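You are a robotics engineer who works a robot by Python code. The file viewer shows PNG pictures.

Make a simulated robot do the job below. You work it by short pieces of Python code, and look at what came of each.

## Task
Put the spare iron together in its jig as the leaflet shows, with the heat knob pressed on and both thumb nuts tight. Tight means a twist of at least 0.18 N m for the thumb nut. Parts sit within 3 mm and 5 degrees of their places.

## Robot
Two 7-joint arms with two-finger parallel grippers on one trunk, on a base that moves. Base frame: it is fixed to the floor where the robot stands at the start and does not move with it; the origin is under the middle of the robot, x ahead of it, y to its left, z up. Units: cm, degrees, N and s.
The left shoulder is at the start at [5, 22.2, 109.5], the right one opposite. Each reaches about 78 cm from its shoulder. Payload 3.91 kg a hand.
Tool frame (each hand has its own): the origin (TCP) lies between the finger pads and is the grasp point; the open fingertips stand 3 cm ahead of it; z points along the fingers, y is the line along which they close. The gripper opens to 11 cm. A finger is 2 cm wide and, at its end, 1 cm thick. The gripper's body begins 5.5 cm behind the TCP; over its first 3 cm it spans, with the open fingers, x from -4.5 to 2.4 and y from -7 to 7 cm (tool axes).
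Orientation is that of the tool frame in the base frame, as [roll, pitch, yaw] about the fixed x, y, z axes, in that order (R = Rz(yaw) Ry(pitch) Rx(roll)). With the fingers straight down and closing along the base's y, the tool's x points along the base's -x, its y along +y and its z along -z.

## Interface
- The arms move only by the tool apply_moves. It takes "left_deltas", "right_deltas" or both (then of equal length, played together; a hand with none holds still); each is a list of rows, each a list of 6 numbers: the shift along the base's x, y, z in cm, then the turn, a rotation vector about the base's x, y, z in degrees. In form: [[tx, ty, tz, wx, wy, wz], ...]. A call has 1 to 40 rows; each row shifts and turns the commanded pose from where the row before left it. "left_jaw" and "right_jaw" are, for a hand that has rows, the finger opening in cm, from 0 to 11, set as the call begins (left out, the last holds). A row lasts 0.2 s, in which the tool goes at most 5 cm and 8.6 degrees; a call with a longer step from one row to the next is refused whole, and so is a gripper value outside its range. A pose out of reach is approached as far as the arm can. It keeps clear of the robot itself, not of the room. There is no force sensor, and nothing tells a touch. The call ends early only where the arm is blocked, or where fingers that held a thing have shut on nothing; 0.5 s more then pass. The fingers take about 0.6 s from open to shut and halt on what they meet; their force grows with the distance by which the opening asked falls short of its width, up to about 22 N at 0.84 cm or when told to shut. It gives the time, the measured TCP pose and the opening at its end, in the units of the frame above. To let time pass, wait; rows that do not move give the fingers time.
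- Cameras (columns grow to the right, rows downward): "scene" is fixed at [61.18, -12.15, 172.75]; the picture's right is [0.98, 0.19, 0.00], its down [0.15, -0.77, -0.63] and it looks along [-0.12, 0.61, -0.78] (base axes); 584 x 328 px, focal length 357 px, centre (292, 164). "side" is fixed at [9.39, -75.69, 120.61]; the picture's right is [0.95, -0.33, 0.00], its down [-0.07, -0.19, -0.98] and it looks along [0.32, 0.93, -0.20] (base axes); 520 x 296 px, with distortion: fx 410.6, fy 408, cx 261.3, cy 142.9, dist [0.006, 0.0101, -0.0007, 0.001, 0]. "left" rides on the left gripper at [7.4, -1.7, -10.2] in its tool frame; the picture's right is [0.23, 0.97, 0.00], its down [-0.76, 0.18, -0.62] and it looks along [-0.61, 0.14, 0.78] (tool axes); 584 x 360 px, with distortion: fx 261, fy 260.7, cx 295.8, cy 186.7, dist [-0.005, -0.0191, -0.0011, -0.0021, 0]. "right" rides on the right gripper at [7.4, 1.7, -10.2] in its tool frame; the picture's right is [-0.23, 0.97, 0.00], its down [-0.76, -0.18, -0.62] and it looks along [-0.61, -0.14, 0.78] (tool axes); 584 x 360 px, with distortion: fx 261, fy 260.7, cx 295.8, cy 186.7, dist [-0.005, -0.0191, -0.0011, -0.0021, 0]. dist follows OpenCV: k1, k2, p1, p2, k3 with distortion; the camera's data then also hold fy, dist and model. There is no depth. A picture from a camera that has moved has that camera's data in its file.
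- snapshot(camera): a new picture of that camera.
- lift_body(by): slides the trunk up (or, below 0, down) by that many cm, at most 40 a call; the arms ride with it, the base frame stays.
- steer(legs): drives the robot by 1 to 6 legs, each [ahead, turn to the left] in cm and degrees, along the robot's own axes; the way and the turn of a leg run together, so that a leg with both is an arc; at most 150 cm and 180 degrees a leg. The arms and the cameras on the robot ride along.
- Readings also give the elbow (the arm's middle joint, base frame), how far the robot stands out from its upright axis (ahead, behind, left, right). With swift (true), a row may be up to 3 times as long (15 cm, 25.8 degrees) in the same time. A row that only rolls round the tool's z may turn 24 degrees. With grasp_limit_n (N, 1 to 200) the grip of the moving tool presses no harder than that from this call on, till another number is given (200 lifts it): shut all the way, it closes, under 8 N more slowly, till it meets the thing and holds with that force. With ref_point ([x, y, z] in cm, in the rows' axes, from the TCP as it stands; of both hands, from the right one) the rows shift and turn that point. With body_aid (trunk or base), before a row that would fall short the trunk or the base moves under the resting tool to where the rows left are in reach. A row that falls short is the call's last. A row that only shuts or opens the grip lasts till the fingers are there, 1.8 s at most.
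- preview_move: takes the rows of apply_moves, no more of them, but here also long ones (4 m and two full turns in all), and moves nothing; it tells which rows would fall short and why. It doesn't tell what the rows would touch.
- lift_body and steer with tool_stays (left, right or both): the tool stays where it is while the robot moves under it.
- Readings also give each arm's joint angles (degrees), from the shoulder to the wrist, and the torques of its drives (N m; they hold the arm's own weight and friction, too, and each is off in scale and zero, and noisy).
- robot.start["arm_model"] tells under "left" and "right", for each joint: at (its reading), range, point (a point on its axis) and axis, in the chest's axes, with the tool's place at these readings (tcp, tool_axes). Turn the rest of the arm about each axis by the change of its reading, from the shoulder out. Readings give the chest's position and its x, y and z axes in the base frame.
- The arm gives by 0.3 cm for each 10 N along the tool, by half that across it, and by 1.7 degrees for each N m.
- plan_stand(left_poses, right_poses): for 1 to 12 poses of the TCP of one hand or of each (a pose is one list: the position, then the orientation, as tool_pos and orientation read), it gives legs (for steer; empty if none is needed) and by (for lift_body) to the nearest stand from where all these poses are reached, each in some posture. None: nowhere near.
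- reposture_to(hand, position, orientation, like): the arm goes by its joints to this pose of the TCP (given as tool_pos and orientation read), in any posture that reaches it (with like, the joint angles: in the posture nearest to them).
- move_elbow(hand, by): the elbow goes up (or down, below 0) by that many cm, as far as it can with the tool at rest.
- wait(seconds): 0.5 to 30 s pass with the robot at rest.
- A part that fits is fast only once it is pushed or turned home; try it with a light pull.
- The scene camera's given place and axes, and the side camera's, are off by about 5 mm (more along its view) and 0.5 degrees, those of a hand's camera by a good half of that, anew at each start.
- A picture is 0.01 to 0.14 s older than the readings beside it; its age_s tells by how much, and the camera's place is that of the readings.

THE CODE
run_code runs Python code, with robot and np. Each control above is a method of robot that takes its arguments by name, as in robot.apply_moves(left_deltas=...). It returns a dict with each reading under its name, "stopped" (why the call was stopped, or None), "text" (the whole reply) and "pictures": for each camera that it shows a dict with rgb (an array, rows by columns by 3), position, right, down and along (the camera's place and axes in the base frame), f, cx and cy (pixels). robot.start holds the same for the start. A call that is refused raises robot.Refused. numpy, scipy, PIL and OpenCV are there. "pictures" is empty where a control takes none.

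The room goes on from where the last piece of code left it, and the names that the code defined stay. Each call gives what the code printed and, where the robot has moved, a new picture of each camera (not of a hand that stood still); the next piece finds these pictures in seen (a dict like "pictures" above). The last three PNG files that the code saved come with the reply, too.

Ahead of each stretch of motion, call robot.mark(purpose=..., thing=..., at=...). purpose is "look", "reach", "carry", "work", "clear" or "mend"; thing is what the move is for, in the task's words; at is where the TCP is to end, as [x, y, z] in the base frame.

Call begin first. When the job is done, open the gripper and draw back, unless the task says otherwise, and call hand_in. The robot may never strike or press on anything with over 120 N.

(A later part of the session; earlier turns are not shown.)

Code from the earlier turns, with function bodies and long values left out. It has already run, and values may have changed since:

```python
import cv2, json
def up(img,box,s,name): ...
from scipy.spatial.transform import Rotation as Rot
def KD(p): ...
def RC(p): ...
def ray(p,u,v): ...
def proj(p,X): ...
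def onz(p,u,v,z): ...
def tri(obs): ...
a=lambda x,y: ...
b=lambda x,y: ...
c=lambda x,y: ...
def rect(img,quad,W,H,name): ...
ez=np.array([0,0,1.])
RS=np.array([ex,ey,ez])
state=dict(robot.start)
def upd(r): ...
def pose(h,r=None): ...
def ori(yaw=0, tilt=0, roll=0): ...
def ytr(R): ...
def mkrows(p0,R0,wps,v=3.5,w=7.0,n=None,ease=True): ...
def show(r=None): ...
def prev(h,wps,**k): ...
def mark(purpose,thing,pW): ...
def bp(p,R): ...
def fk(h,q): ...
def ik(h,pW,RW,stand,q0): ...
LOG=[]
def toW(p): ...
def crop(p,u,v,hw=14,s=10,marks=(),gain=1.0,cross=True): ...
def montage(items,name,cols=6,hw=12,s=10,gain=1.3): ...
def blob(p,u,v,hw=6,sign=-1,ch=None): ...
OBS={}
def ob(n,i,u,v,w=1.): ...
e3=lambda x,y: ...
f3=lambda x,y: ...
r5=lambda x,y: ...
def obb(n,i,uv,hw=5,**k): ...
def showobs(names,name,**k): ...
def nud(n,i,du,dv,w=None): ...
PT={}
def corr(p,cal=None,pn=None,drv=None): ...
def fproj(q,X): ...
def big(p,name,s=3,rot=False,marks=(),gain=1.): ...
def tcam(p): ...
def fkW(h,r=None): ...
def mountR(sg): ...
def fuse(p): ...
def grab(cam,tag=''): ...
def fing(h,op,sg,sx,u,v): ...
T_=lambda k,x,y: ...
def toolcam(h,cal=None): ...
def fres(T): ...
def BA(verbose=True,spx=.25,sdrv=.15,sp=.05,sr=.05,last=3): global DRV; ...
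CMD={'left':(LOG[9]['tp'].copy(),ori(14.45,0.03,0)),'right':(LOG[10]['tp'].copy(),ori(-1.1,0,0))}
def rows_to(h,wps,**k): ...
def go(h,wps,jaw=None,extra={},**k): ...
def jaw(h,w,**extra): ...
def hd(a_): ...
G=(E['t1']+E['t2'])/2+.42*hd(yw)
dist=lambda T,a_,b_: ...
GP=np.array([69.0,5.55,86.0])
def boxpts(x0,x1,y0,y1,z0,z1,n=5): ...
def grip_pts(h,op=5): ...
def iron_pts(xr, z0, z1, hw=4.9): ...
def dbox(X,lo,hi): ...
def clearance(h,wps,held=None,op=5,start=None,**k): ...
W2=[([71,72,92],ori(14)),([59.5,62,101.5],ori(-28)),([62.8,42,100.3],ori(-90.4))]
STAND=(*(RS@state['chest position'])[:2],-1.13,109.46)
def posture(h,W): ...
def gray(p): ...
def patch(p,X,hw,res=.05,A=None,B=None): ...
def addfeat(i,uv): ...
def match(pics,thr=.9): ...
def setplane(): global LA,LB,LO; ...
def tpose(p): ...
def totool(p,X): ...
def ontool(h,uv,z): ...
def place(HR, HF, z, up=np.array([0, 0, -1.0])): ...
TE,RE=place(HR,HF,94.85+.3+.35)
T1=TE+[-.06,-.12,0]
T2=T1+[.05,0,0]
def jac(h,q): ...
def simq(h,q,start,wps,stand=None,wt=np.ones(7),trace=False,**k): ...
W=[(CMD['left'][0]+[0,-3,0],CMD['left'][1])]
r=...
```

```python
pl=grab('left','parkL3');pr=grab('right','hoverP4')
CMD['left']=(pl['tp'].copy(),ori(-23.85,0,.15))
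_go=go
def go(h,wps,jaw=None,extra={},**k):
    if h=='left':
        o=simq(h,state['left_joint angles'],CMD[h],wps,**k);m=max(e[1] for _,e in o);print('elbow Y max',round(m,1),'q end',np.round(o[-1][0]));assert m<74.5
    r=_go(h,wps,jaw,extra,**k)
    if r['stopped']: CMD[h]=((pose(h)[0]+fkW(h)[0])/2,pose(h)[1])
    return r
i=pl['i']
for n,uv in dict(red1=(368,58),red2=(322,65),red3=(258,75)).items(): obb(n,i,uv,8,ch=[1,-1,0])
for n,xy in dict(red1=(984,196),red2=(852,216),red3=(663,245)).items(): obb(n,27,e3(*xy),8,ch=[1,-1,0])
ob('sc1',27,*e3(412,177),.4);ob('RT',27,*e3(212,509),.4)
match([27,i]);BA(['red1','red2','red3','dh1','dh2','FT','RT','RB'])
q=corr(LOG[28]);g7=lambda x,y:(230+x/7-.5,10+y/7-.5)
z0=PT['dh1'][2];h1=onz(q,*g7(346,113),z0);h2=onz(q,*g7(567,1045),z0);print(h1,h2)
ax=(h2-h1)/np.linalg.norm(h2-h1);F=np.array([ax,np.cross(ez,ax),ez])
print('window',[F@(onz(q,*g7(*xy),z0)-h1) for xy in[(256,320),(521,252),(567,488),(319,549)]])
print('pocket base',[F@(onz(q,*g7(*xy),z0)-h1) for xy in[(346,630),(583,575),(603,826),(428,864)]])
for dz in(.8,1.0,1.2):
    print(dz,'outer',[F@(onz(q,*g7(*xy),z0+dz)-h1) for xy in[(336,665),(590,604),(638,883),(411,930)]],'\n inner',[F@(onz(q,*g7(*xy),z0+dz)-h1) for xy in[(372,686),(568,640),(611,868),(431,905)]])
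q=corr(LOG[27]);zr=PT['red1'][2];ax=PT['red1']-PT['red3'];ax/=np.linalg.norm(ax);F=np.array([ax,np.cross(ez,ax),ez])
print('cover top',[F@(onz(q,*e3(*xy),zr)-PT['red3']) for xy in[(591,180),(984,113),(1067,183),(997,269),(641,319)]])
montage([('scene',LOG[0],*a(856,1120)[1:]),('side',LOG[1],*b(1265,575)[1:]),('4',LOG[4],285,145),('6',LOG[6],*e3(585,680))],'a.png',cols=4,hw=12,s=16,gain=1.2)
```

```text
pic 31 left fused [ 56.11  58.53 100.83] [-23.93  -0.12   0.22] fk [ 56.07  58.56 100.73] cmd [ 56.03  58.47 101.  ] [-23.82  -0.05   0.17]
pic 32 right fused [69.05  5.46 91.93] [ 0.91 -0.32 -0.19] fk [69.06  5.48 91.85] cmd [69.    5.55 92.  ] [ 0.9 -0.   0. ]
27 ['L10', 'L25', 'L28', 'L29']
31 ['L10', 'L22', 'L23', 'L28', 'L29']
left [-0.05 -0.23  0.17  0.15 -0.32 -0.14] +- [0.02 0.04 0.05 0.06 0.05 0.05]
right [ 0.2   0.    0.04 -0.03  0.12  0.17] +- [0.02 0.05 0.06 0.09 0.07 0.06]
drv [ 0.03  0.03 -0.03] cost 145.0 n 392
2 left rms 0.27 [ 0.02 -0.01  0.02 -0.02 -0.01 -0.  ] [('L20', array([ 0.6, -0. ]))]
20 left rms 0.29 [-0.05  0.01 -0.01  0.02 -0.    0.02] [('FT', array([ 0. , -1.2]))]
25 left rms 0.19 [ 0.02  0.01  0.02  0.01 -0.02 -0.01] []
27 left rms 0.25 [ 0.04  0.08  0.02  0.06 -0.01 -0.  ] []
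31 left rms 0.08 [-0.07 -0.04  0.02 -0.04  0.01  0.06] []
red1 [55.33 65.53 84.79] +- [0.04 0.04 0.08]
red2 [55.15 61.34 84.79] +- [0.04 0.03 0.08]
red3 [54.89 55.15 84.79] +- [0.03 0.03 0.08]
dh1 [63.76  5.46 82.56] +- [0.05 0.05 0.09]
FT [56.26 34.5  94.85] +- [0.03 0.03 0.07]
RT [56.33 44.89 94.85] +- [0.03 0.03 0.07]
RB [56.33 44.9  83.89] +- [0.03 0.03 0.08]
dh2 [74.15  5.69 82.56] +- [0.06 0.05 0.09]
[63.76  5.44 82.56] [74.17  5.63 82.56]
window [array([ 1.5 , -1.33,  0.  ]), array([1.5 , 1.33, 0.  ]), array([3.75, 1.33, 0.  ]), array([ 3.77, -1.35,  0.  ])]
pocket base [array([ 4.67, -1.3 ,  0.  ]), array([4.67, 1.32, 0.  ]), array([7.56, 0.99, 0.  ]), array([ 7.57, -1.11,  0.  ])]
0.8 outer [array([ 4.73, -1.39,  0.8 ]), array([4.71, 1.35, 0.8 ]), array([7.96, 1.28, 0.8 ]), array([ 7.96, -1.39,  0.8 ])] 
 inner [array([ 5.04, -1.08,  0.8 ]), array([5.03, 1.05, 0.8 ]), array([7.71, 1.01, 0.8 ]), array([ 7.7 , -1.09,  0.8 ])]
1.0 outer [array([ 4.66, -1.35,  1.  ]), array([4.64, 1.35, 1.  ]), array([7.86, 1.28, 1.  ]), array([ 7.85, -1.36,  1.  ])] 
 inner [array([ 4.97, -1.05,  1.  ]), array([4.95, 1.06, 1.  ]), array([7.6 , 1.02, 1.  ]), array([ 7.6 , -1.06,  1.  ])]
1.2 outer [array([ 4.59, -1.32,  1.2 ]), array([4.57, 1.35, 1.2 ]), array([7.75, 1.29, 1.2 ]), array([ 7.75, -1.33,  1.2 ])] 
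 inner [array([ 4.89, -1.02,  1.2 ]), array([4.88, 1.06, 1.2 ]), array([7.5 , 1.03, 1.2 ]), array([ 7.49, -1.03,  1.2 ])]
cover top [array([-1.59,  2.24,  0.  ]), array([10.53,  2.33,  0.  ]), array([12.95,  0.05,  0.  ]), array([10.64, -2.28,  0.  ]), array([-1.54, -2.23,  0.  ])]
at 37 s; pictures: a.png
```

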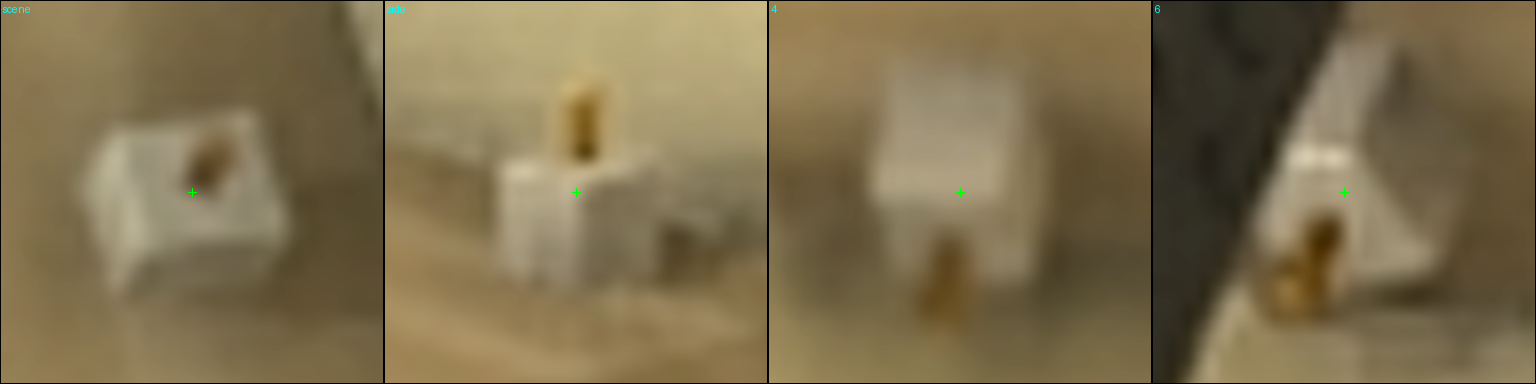

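```python
mark('clear','heating element',[56,65,100])
go('left',[([56,65,100],ori(5))],w=8);print(state['stands out'])
ax=PT['dh2']-PT['dh1'];ywP=np.degrees(np.arctan2(ax[1],ax[0]));GP=PT['dh1']+5.22*hd(ywP);GP[2]=85.75;print(GP,ywP)
mark('reach','dark pressure plate',GP)
go('right',[(GP,ori(ywP))],v=2,jaw=4.5);show()
pr=grab('right','preP');pl=grab('left','parkL4');big(pr,'a.png',marks=fproj(corr(pr),[PT[n] for n in['dh1','dh2','dc1','dc2']]),gain=1.6)
```

```text
elbow Y max 71.4 q end [  1. 131.  -8. 117. 126. -68.  22.]
[52.2, 29.3, 51.9, 47.8]
[68.98  5.58 85.75] 1.27024361968187
t 39.6 stopped None
left [ 56.02  65.1  100.  ] [4.8 0.2 0.1] open 7.5 elbow [ 29.6   71.32 129.06] 
   q [1.1, 131.0, -8.6, 116.9, 125.7, -67.7, 22.0] tau [6.21, 7.81, 3.87, -3.08, 0.02, -0.05, -0.01]
right [68.95  5.52 85.69] [ 1.3 -0.3 -0.1] open 4.46 elbow [ 49.05 -15.1  108.61] 
   q [89.0, 43.2, -97.6, 94.5, -91.2, 82.2, -131.1] tau [13.55, -0.55, 7.22, -0.06, -0.1, -0.08, 0.09]
pic 33 right fused [68.99  5.51 85.69] [ 1.4  -0.3  -0.15] fk [68.96  5.55 85.62] cmd [68.98  5.58 85.75] [ 1.27 -0.    0.  ]
pic 34 left fused [ 56.01  65.04 100.  ] [ 4.87 -0.01  0.11] fk [56.   65.06 99.9 ] cmd [ 56.  65. 100.] [ 5. -0.  0.]
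at 40 s; pictures: scene, right, left, side, a.png
```

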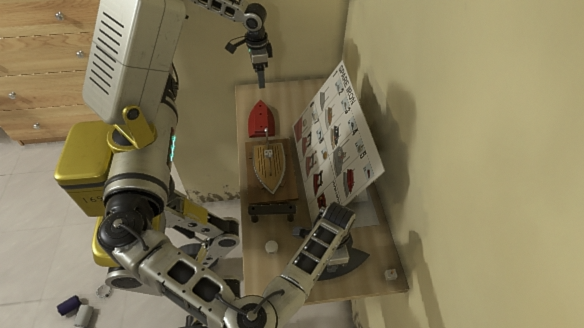

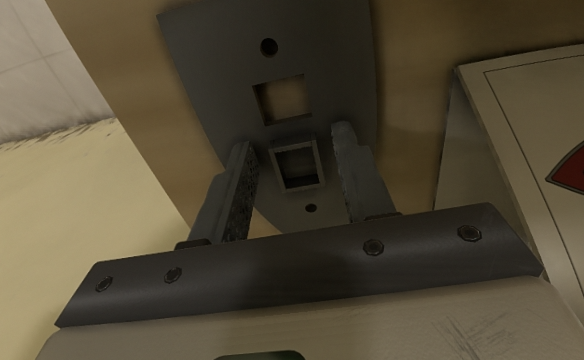

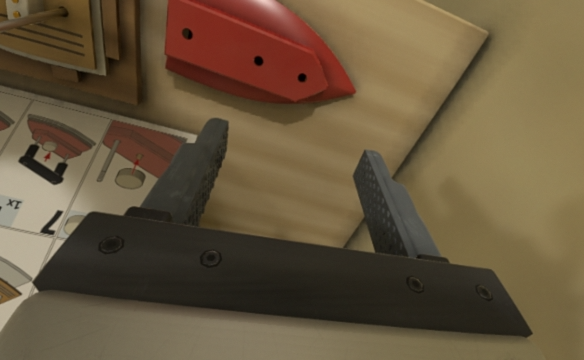

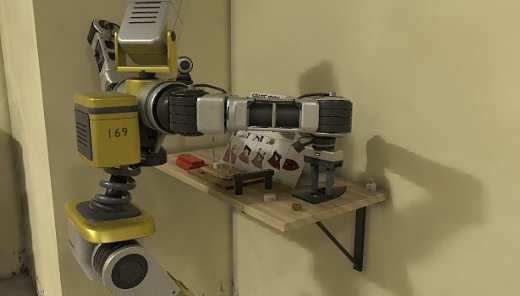

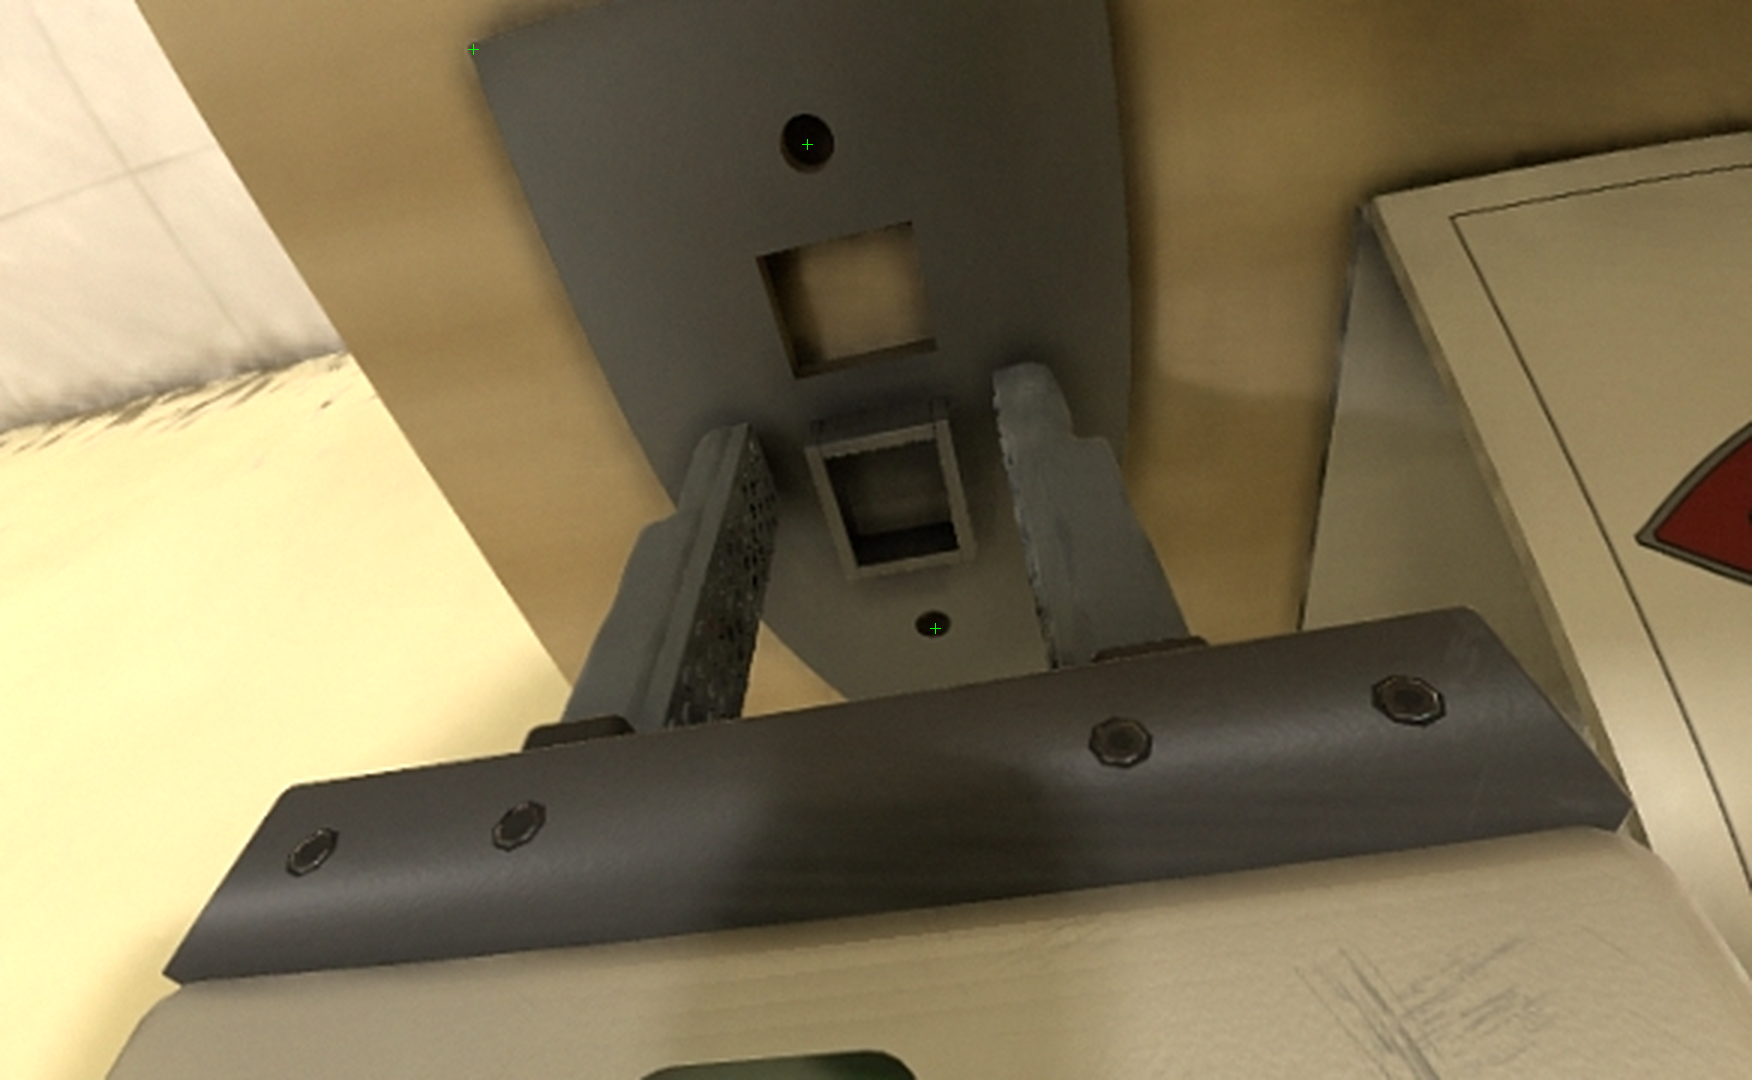

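```python
def ell(p,u,v,r0,r1,sign=1,ch=None,n=48):
    # edge fit: strongest radial gradient (sign=1: dark inside) between radii r0..r1, robust ellipse
    g=gray(p) if ch is None else np.asarray(p['rgb']).astype(np.float32)@np.float32(ch)
    an=np.linspace(0,2*np.pi,n,endpoint=False);rr=np.arange(r0,r1,.1)
    X=(u+np.outer(np.cos(an),rr)).astype(np.float32);Y=(v+np.outer(np.sin(an),rr)).astype(np.float32)
    pf=cv2.GaussianBlur(cv2.remap(g,X,Y,cv2.INTER_CUBIC),(31,1),4);k=(np.gradient(pf,axis=1)*sign).argmax(1)
    pts=np.stack([X[np.arange(n),k],Y[np.arange(n),k]],1);keep=np.ones(n,bool)
    for _ in range(4):
        (cx,cy),(A,B),t=cv2.fitEllipse(pts[keep]);t=np.radians(t);d=(pts-[cx,cy])@np.array([[np.cos(t),-np.sin(t)],[np.sin(t),np.cos(t)]])
        e=np.abs(np.hypot(d[:,0]/A*2,d[:,1]/B*2)-1)*(A+B)/4;keep=e<max(.3,np.percentile(e,75))
    return np.array([cx,cy]),(round(A,1),round(B,1))
for i in(33,):
    e1=ell(LOG[i],*e3(807,143),6,12);e2=ell(LOG[i],*e3(933,624),3,8);print(e1,e2);ob('dh1',i,*e1[0]);ob('dh2',i,*e2[0])
e1=ell(LOG[19],*e3(832,81),4,9);e2=ell(LOG[19],*e3(928,479),2.5,6.5);print(e1,e2,OBS['dh1'][19],OBS['dh2'][19]);ob('dh1',19,*e1[0]);ob('dh2',19,*e2[0])
for n,uv in dict(red1=(301,77),red2=(258,61),red3=(187,34)).items(): obb(n,34,uv,9,ch=[1,-1,0])
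addfeat(33,e3(1452,217));addfeat(33,e3(1650,540));match([2,3,4,6,19,31,33,34])
BA(['dh1','dh2','FT','RT','red1','red3'])
jaw('right',0)
pr=grab('right','gripP');e1=ell(pr,*e3(807,143),6,12);e2=ell(pr,*e3(933,624),3,8);print(e1,e2)
z1=totool(LOG[33],PT['dh1'])[2];z2=totool(LOG[33],PT['dh2'])[2]
HR=ontool('right',e1[0],z1);HF=ontool('right',e2[0],z2);print(HR,HF,np.linalg.norm(HR-HF))
TP,RP=place(HR,HF,94.85+.55+.7);print(TP,ytr(RP))
W=[(GP+[-1,0,6],ori(0)),([61,13,99],ori(-45)),(TP+[0,-7,1.2],ori(-88)),(TP,RP)]
clearance('right',W,iron_pts(5.2,3.1,3.8));r=prev('right',W+[(TP-[0,0,11.3],RP)])
```

```text
(array([268.45,  47.39]), (17.9, 19.6)) (array([310.56, 207.58]), (8.6, 11.7))
(array([276.82,  26.84]), (12.6, 14.5)) (array([308.96, 159.3 ]), (7.7, 9.1)) (276.8040349254401, 26.722173169637855, 1.0) (308.9188677313677, 159.21645935708435, 1.0)
2 ['L1', 'L4', 'L19', 'L20', 'L22', 'L23', 'L25', 'L26', 'L27', 'L28', 'L29', 'L30']
3 ['L22', 'L23']
4 ['L1', 'L4', 'L12', 'L14', 'L15', 'L19', 'L20', 'L22', 'L23', 'L25', 'L26', 'L27', 'L28', 'L29', 'L30']
6 ['L10', 'L14', 'L18', 'L22', 'L23', 'L30']
19 ['L30']
31 ['L10', 'L22', 'L23', 'L28', 'L29', 'L30']
33 []
34 ['L10', 'L19', 'L20']
left [-0.05 -0.23  0.16  0.13 -0.32 -0.14] +- [0.02 0.04 0.05 0.06 0.05 0.04]
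right [ 0.2   0.01  0.03 -0.05  0.13  0.18] +- [0.02 0.05 0.06 0.09 0.06 0.05]
drv [ 0.03  0.02 -0.03] cost 156.6 n 406
20 left rms 0.31 [-0.05  0.01 -0.01  0.03 -0.    0.02] [('FT', array([ 0. , -1.3]))]
31 left rms 0.09 [-0.07 -0.02  0.02 -0.03  0.    0.06] []
33 right rms 0.14 [-0.    0.01  0.06 -0.01 -0.01  0.03] []
34 left rms 0.06 [-0.02 -0.03  0.02 -0.01  0.01 -0.  ] []
red1 [55.33 65.55 84.76] +- [0.03 0.03 0.08]
red3 [54.9  55.17 84.76] +- [0.03 0.03 0.08]
dh1 [63.75  5.45 82.5 ] +- [0.04 0.04 0.08]
FT [56.26 34.5  94.84] +- [0.03 0.03 0.07]
RT [56.33 44.9  94.83] +- [0.02 0.02 0.07]
dh2 [74.15  5.67 82.5 ] +- [0.05 0.04 0.08]
opening 2.66 None
pic 35 right fused [69.    5.52 85.76] [ 1.42 -0.34 -0.13] fk [69.01  5.6  85.76] cmd [68.98  5.58 85.75] [ 1.27 -0.    0.  ]
(array([267.26,  47.49]), (17.7, 20.0)) (array([309.9 , 207.72]), (8.7, 11.5))
[5.23 0.01 3.27] [-5.15 -0.02  3.22] 10.381292418157946
[56.3  39.65 99.35] [-90.19  -0.28   0.  ]
18 rows {'leaf': (1.5, 0), 'wallB': (7.9, 0), 'wallL': (32.5, 17), 'rodF': (0.6, 17), 'rodR': (0.7, 17), 'red': (11.4, 17), 'handle': (5.7, 5), 'jig': (11.3, 17), 'other': (7.4, 17)}
every row is in reach
at 40 s; pictures: scene, right, side
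```

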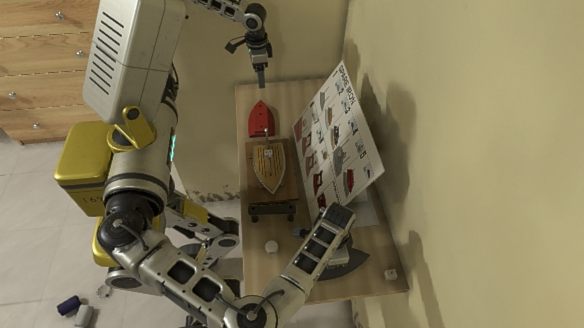

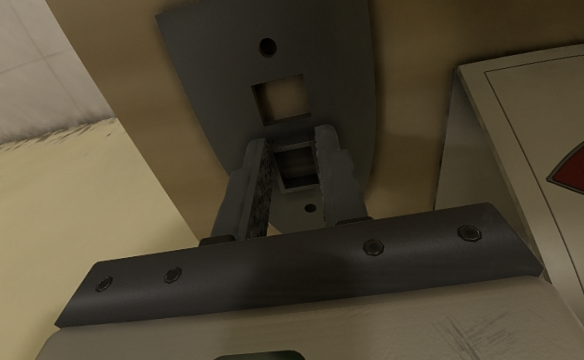

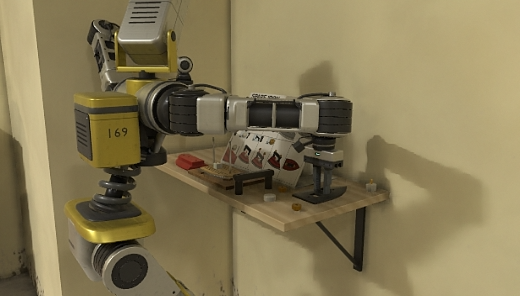

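```python
U35=(e1[0],e2[0])
mark('carry','dark pressure plate',TP-[0,0,11.3])
W=[(GP+[-1,0,6],ori(0)),([61,12,98.5],ori(-45)),([57,23,100.5],ori(-80))]
go('right',W);show()
pr=grab('right','midP');print(ell(pr,*U35[0],6,12,-1),ell(pr,*U35[1],3,8,-1),U35)
montage([('R',pr,*U35[0]),('F',pr,*U35[1]),('R',LOG[35],*U35[0]),('F',LOG[35],*U35[1])],'a.png',cols=4,hw=16,s=14,gain=1.8)
```

```text
t 43.6 stopped None
left [56.04 65.1  99.99] [4.8 0.1 0.1] open 7.5 elbow [ 29.6   71.32 129.06] 
   q [1.1, 131.0, -8.6, 116.9, 125.7, -67.7, 22.0] tau [5.99, 7.69, 4.0, -3.03, 0.06, -0.11, -0.09]
right [ 56.88  23.01 100.51] [-79.9  -0.2  -0.3] open 2.66 elbow [ 53.1   -5.52 119.17] 
   q [110.0, 22.3, -91.8, 109.6, -70.3, 89.2, -14.3] tau [13.64, 1.7, 8.34, -2.05, -0.06, -0.06, 0.13]
pic 36 right fused [ 56.99  22.95 100.46] [-79.96  -0.16  -0.36] fk [ 57.05  23.   100.4 ] cmd [ 57.   23.  100.5] [-80.  -0.   0.]
(array([266.97,  47.54]), (19.5, 21.8)) (array([310.16, 208.6 ]), (10.6, 14.9)) (array([267.26,  47.49]), array([309.9 , 207.72]))
at 44 s; pictures: scene, right, side, a.png
```

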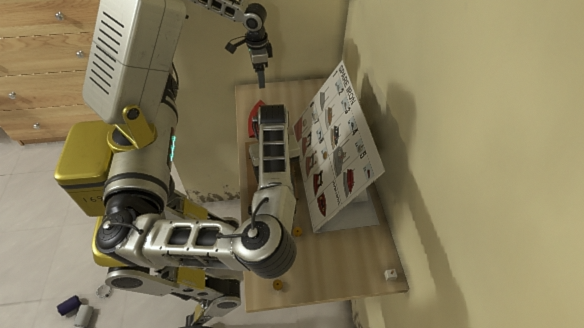

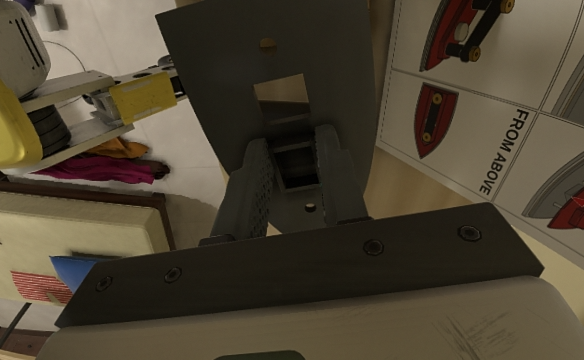

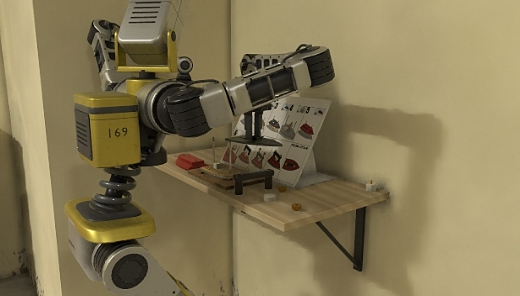

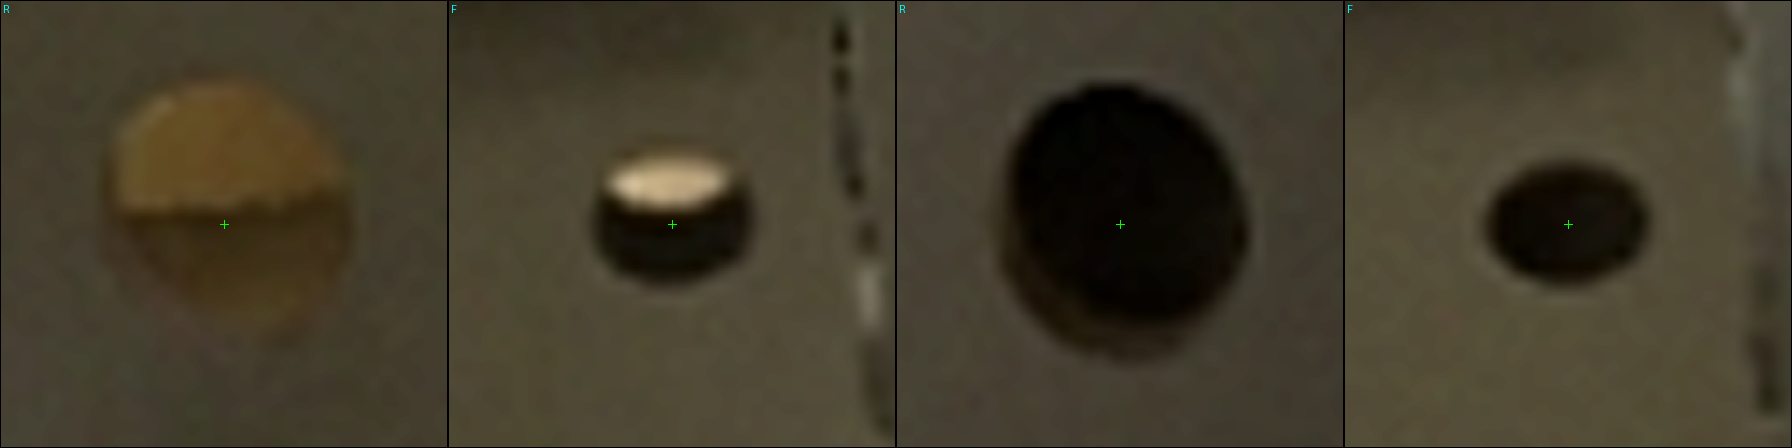

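```python
TP,RP=place(HR,HF,94.85+.5+.5)
go('right',[(TP+[0,-3,.9],RP),(TP,RP)],v=3)
pr=grab('right','overP');match([36,pr['i']]);BA(['FT','RT'],last=2)
t,R=tpose(pr);print('holes',t+R@HR,t+R@HF)
q=corr(pr)
montage([('R',pr,*U35[0],fproj(q,PT['RT'])),('F',pr,*U35[1],fproj(q,PT['FT']))],'a.png',cols=2,hw=16,s=16,gain=1.8)
```

```text
pic 37 right fused [56.4  39.65 99.06] [-89.93  -0.64  -0.24] fk [56.38 39.64 98.95] cmd [56.3  39.65 99.1 ] [-90.19  -0.28   0.  ]
36 ['L22', 'L23', 'L25', 'L28', 'L29', 'L30']
37 ['L14', 'L18', 'L19', 'L26', 'L27', 'L29']
left [-0.05 -0.23  0.15  0.14 -0.31 -0.16] +- [0.02 0.04 0.05 0.06 0.05 0.04]
right [ 0.19 -0.    0.01 -0.    0.09  0.19] +- [0.02 0.05 0.06 0.08 0.06 0.05]
drv [ 0.02  0.02 -0.03] cost 173.6 n 430
20 left rms 0.31 [-0.05  0.   -0.01  0.03 -0.    0.02] [('FT', array([ 0. , -1.3]))]
36 right rms 0.14 [ 0.05  0.07 -0.01 -0.   -0.01  0.04] []
37 right rms 0.13 [-0.01 -0.05  0.03 -0.03 -0.    0.01] []
FT [56.25 34.5  94.84] +- [0.03 0.03 0.07]
RT [56.32 44.9  94.84] +- [0.02 0.02 0.07]
holes [56.39 44.87 95.87] [56.37 34.48 95.81]
at 45 s; pictures: scene, right, side, a.png
```

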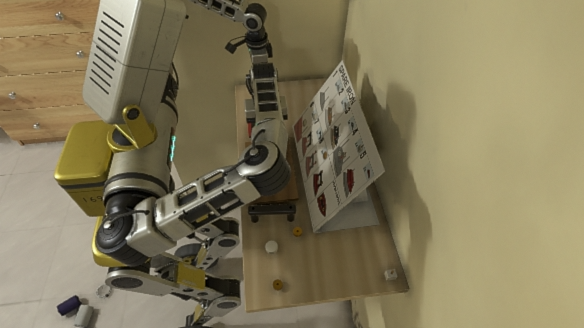

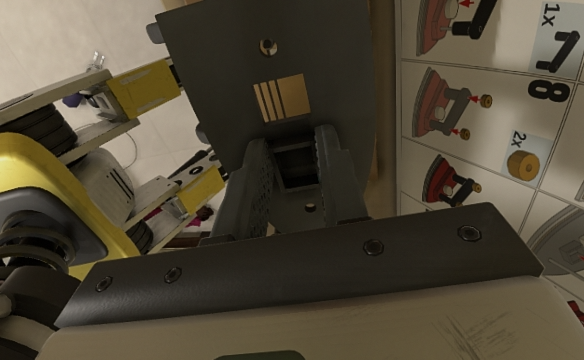

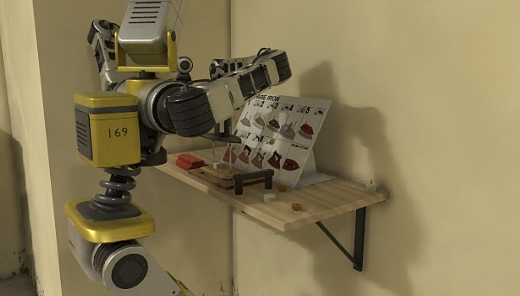

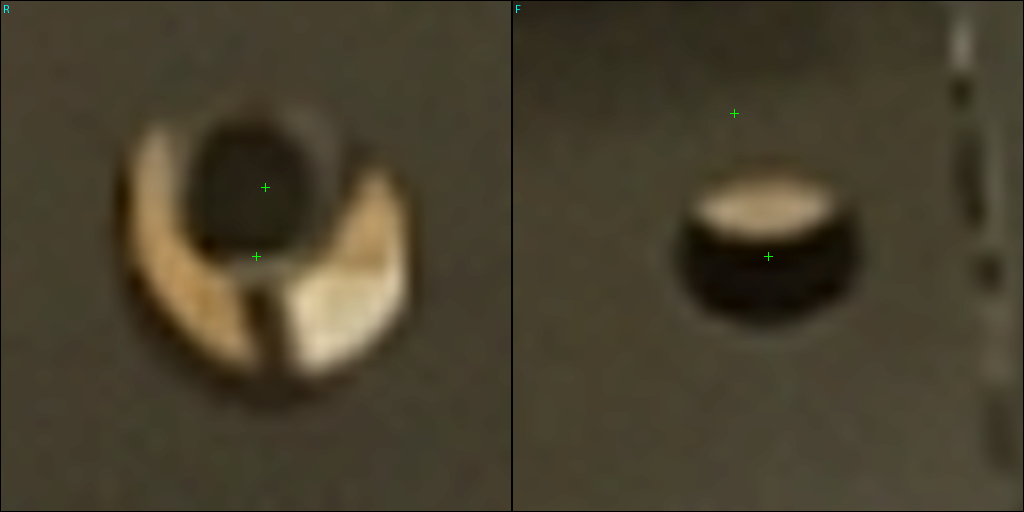

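```python
ob('RT',37,*(U35[0]+[(249-256)/16,(192-256)/16]),.8)
TP1=TP+[-.13,0,0];RP1=Rot.from_euler('z',-.27,degrees=True).as_matrix()@RP
go('right',[(TP1+[0,0,-.15],RP1),(TP1+[0,0,-1.4],RP1)],v=.35)
pr=grab('right','inP');match([pr['i']]);BA(['FT','RT'],last=2);show()
t,R=tpose(pr);print('holes',t+R@HR,t+R@HF)
q=corr(pr)
montage([('R',pr,*U35[0],fproj(q,PT['RT'])),('F',pr,*U35[1],fproj(q,PT['FT'])),('c',pr,157,15),('c',LOG[37],157,15)],'a.png',cols=4,hw=16,s=14,gain=1.8)
```

```text
pic 38 right fused [56.28 39.59 97.7 ] [-90.41  -0.62  -0.13] fk [56.33 39.66 97.6 ] cmd [56.17 39.65 97.7 ] [-90.46  -0.28   0.  ]
38 ['L14', 'L19', 'L27']
left [-0.05 -0.24  0.15  0.14 -0.33 -0.15] +- [0.02 0.04 0.05 0.06 0.05 0.04]
right [ 0.2  -0.01  0.01 -0.    0.12  0.18] +- [0.02 0.05 0.06 0.07 0.06 0.05]
drv [ 0.02  0.03 -0.04] cost 178.7 n 438
20 left rms 0.32 [-0.06 -0.    0.    0.03 -0.    0.02] [('FT', array([ 0. , -1.3]))]
37 right rms 0.16 [ 0.01 -0.06  0.01 -0.04  0.01 -0.  ] []
38 right rms 0.12 [-0.01  0.02 -0.02  0.02 -0.   -0.02] []
FT [56.24 34.51 94.85] +- [0.03 0.03 0.07]
RT [56.31 44.9  94.85] +- [0.02 0.02 0.07]
t 46.9 stopped None
left [56.04 65.1  99.98] [4.8 0.1 0.1] open 7.5 elbow [ 29.6   71.32 129.06] 
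   q [1.1, 131.0, -8.6, 116.9, 125.7, -67.7, 22.0] tau [6.2, 8.51, 3.93, -3.23, 0.01, -0.1, -0.02]
right [56.24 39.57 97.73] [-90.3  -0.6  -0.2] open 2.66 elbow [ 54.65  10.81 118.15] 
   q [107.5, -9.5, -93.6, 83.0, -71.8, 85.2, 0.6] tau [13.47, 2.84, 8.29, -2.1, -0.04, -0.07, 0.16]
holes [56.32 44.88 94.47] [56.21 34.5  94.41]
at 47 s; pictures: scene, right, side, a.png
```

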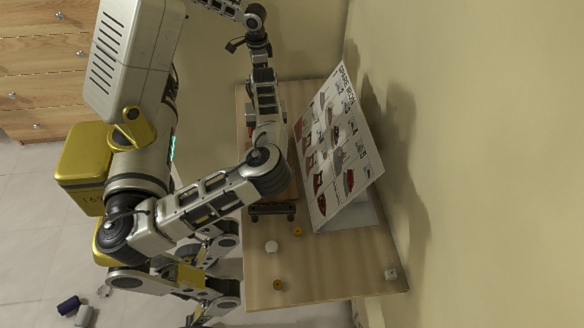

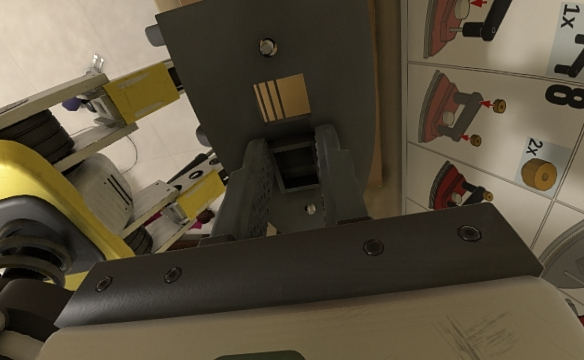

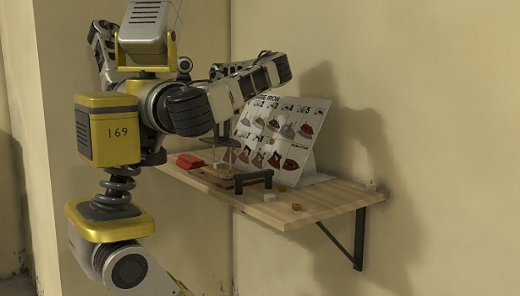

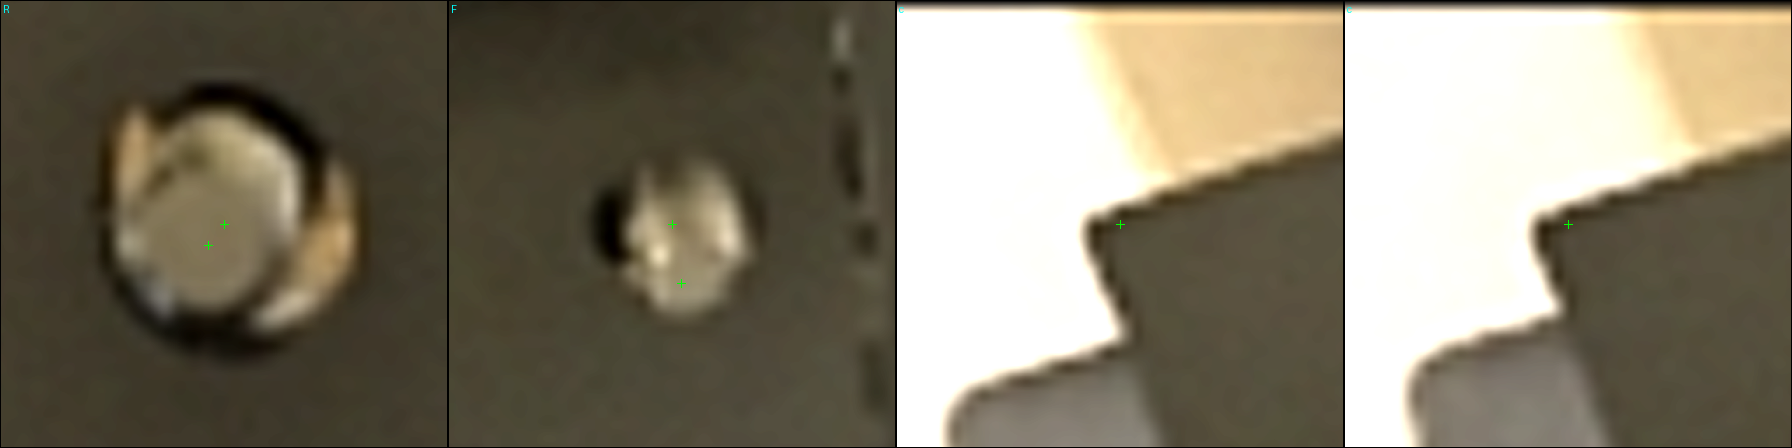

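```python
ob('RT',38,*(U35[0]+[(204-224)/14,(240-224)/14]),.8);ob('FT',38,*(U35[1]+[(684-672)/14,(285-224)/14]),.6)
print(PT['RB'],PT['eh1'],PT['t1'])
zt=PT['RB'][2]+.3+PT['t1'][2]-PT['eh1'][2]
for i,uvs in[(26,[e3(866,456)]),(25,[e3(859,464)]),(27,[e3(297,357)]),(31,[(130,113),(137,124)])]:
    for uv in uvs:
        u_=blob(LOG[i],*uv,5 if i>26 else 9,ch=[0,0,1]);print(i,u_,onz(corr(LOG[i]),*u_,zt+(.22 if i==25 else 0)))
montage([('25',LOG[25],300,125),('26',LOG[26],300,125)],'a.png',cols=2,hw=50,s=7,gain=1.5)
```

```text
[56.31 44.9  83.88] [67.87 64.02 82.36] [70.6  64.13 84.28]
26 (np.float64(286.3957445950307), np.float64(151.15690948693126)) [55.73 42.25 86.09]
25 (np.float64(284.0517624914442), np.float64(153.71612444387404)) [55.57 42.27 86.31]
27 (np.float64(99.18976279650437), np.float64(119.33988764044943)) [55.74 42.16 86.09]
31 (np.float64(131.18209783913565), np.float64(113.2045318127251)) [55.71 42.22 86.09]
31 (np.float64(137.67712483399734), np.float64(124.11454183266932)) [56.9  42.21 86.09]
at 47 s; pictures: a.png
```

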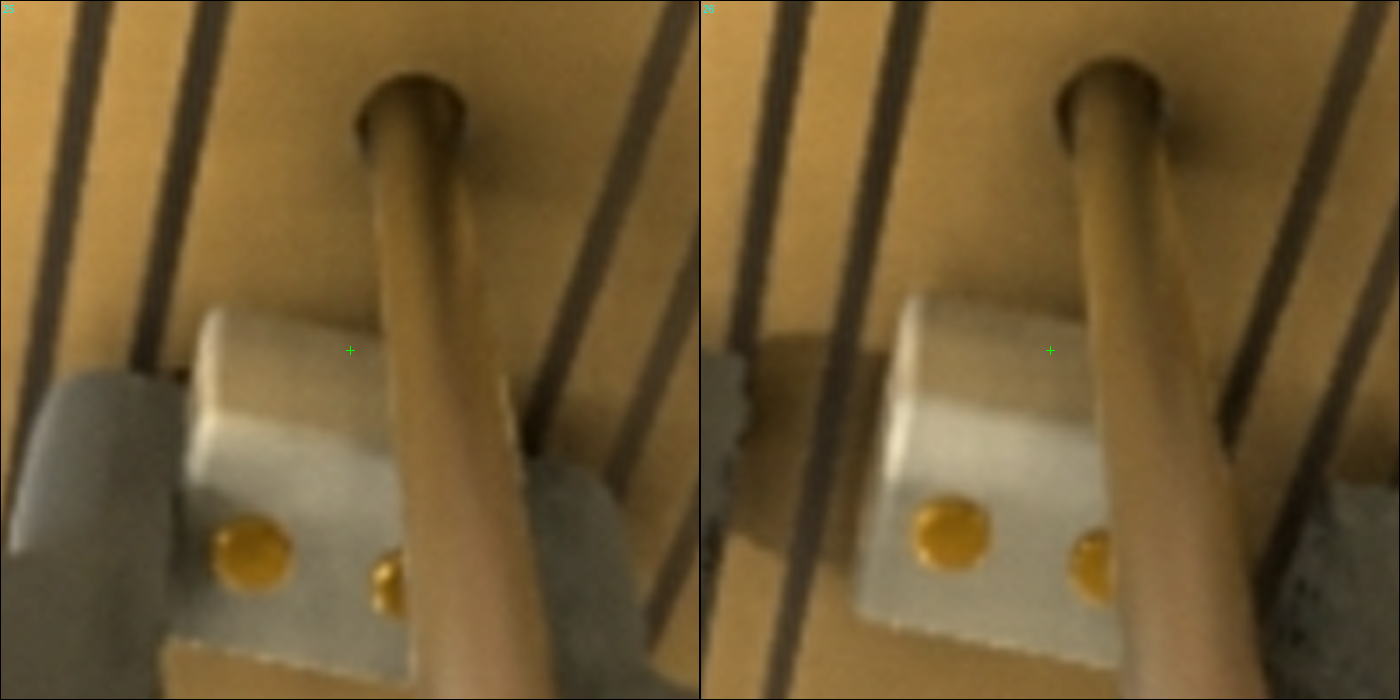

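```python
TP2=TP1+[.01,0,0];TP2[2]=88.0
go('right',[(TP2,RP1)],v=1.3)
pr=grab('right','downP');match([pr['i']]);show()
big(pr,'a.png',marks=fproj(corr(pr),[PT['RT'],PT['RB']+[0,0,.8],PT['FB']+[0,0,.8]]),gain=1.6)
```

```text
pic 39 right fused [56.31 39.64 88.12] [-90.5   -0.62  -0.17] fk [56.31 39.69 88.12] cmd [56.18 39.65 88.  ] [-90.46  -0.28   0.  ]
39 []
t 49.0 stopped None
left [ 56.03  64.96 100.18] [4.8 0.1 0.1] open 7.5 elbow [ 29.6   71.32 129.06] 
   q [1.2, 131.1, -8.4, 116.9, 125.9, -67.9, 22.1] tau [6.18, 8.47, 3.83, -3.08, -0.02, -0.02, 0.0]
right [56.34 39.64 88.17] [-90.5  -0.6   0. ] open 2.66 elbow [ 55.43  11.4  113.95] 
   q [99.8, -11.1, -103.7, 84.7, -78.6, 75.0, 2.5] tau [13.0, 1.27, 7.66, -1.77, 0.07, -0.05, 0.04]
at 49 s; pictures: scene, right, side, a.png
```

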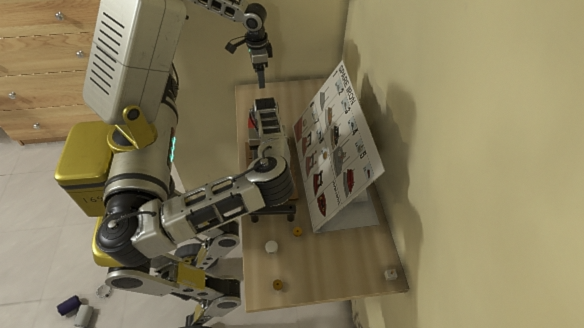

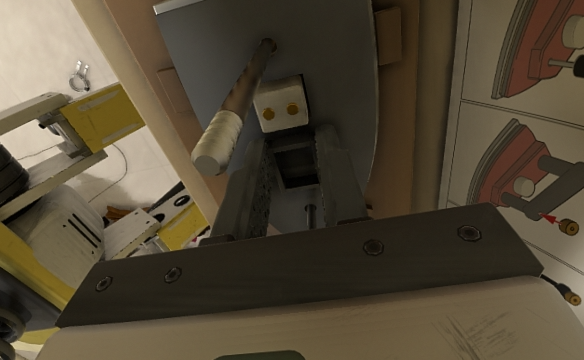

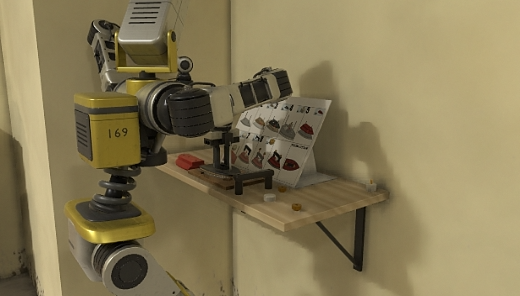

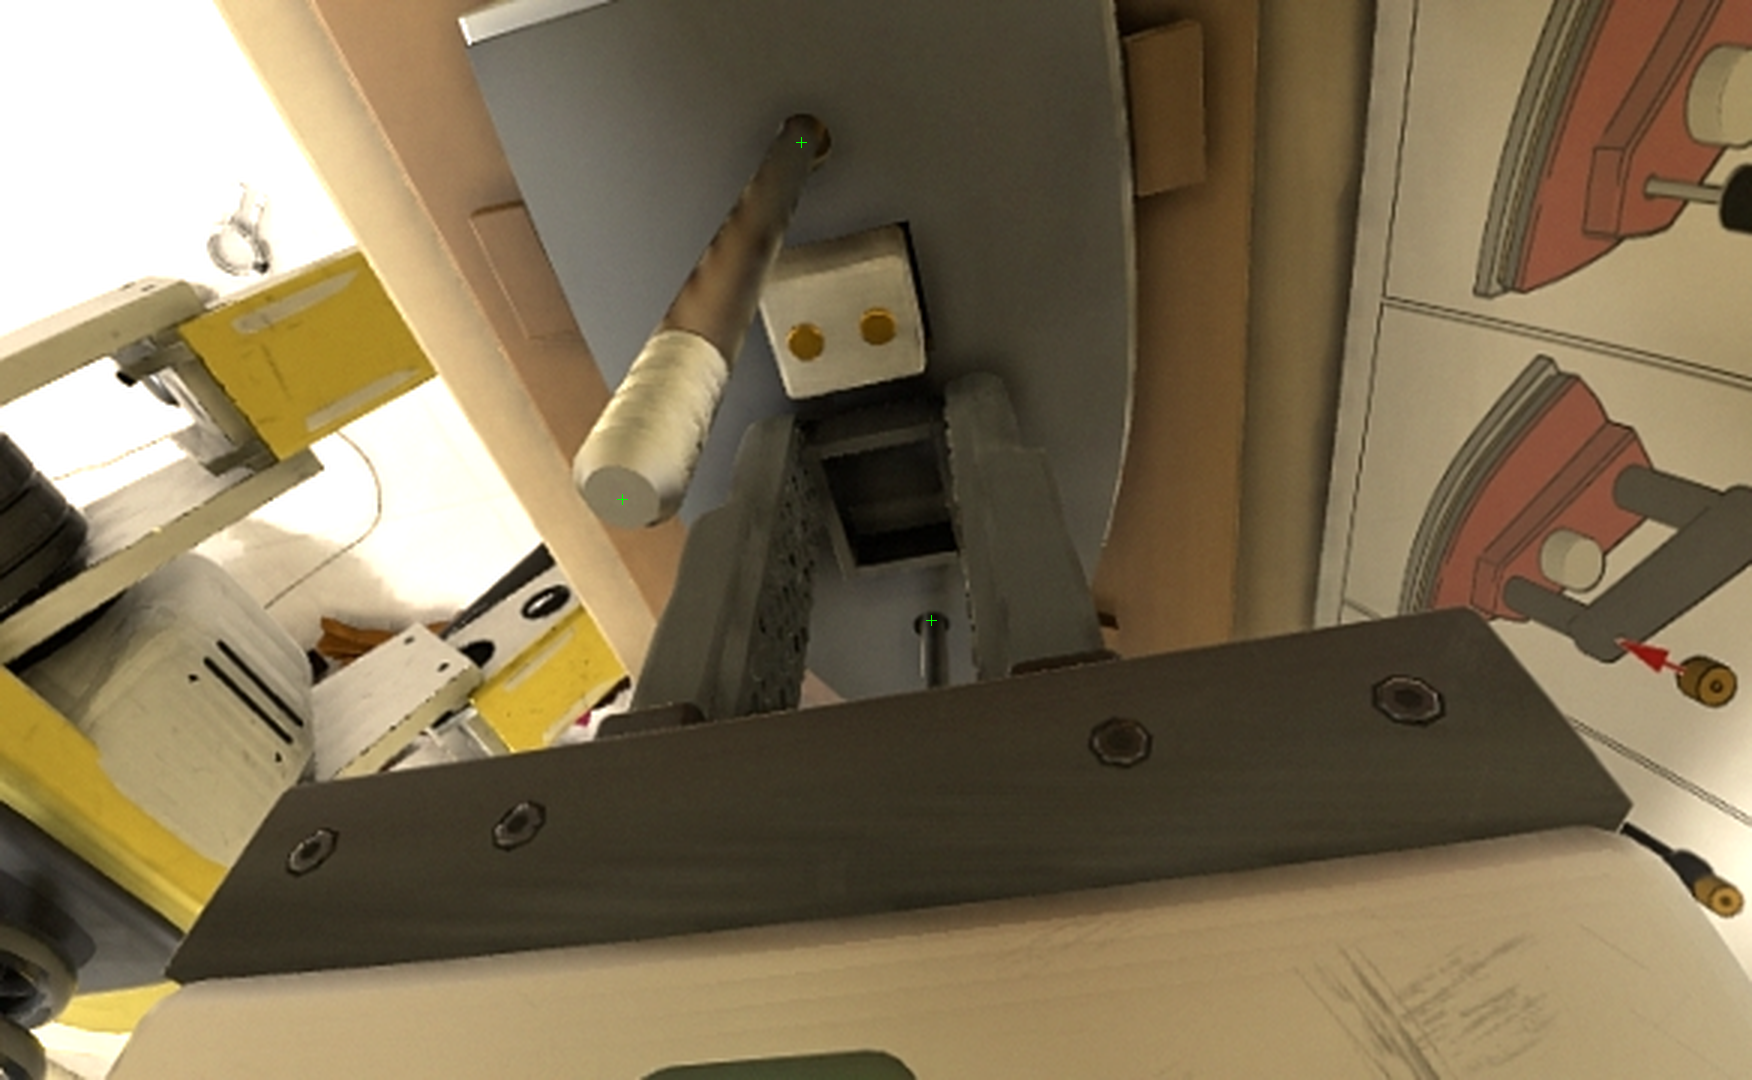

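```python
ob('RT',39,*e3(620,496),.4)
mark('clear','dark pressure plate',TP2+[0,0,11])
jaw('right',4.5)
pr=grab('right','relP')
ob('sp',0,*(np.array(a(856,1120)[1:])+[(217-192)/16,(153-192)/16]),.4);ob('sp',1,*(np.array(b(1265,575)[1:])+[(585-576)/16,(85-192)/16]),.4);ob('sp',4,285+(940-960)/16,145+(315-192)/16,.4);ob('sp',6,*(np.array(e3(585,680))+[(1288-1344)/16,(295-192)/16]),.4)
ob('cor2',0,*a(944,1195)[1:],.4);ob('cor2',1,*b(1377,610)[1:],.4)
BA(['sp','cor2','RT','FT','RB'])
print('wall',[onz(corr(LOG[5]),*f3(*xy),82.0) for xy in[(415,680),(690,735)]],[onz(corr(LOG[4]),*uv,82.0) for uv in[(300,153),(340,150)]])
q=corr(LOG[0]);c0=np.array(a(856,1120)[1:])
print('top',[onz(q,*(c0+(np.array(xy)-192)/16),84.3) for xy in[(118,130),(253,112),(288,232),(148,248)]])
t,R=tpose(LOG[2]);G_=[[x,0,z] for x in(-8,-6,-4.5,2.4,5,10) for z in(-5.5,-8.5,-12,-16,-20)]
t2,R2=tpose(LOG[36]);pd36=toW(seen['side'])
montage([('L',LOG[0],*fproj(q,t+R@[0,0,-10])[0],fproj(q,t+np.array(G_)@R.T))],'a.png',cols=1,hw=60,s=8,gain=1.5)
ps=grab('side');t,R=tpose(pr);q=corr(ps)
t3,R3=tpose(LOG[19]);q3=corr(LOG[23])
montage([('R',LOG[23],*fproj(q3,t3+R3@[0,0,-10])[0],fproj(q3,t3+np.array(G_)@R3.T))],'b.png',cols=1,hw=50,s=8,gain=1.5)
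montage([('39',LOG[39],285,130),('40',pr,285,130)],'c.png',cols=2,hw=100,s=4,gain=1.8)
```

```text
opening 4.46 None
pic 40 right fused [56.32 39.57 88.05] [-90.38  -0.53  -0.11] fk [56.35 39.66 87.98] cmd [56.18 39.65 88.  ] [-90.46  -0.28   0.  ]
left [-0.05 -0.24  0.15  0.14 -0.33 -0.16] +- [0.02 0.04 0.05 0.06 0.05 0.04]
right [ 0.2  -0.01  0.01 -0.02  0.12  0.18] +- [0.02 0.05 0.06 0.07 0.06 0.05]
drv [ 0.02  0.03 -0.05] cost 181.0 n 450
20 left rms 0.31 [-0.06  0.   -0.    0.03 -0.    0.02] [('FT', array([ 0.1, -1.2]))]
37 right rms 0.16 [ 0.01 -0.05  0.01 -0.04  0.01 -0.01] []
38 right rms 0.13 [-0.    0.02 -0.03  0.02 -0.   -0.01] []
39 right rms 0.03 [ 0.   -0.01  0.01  0.    0.   -0.  ] []
FT [56.25 34.51 94.85] +- [0.02 0.03 0.07]
RT [56.31 44.91 94.85] +- [0.02 0.02 0.07]
RB [56.31 44.91 83.88] +- [0.02 0.02 0.08]
sp [83.9  -0.57 85.43] +- [0.13 0.09 0.14]
cor2 [87.88 -4.33 81.78] +- [0.22 0.18 0.28]
wall [array([87.49, 81.31, 82.  ]), array([88.03, 62.5 , 82.  ])] [array([90.09,  2.15, 82.  ]), array([87.64, 12.06, 82.  ])]
top [array([82.86,  0.37, 84.3 ]), array([85.1 ,  0.38, 84.3 ]), array([85.05, -1.6 , 84.3 ]), array([82.77, -1.56, 84.3 ])]
pic 41 side
at 50 s; pictures: scene, right, side, a.png, b.png, c.png
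```

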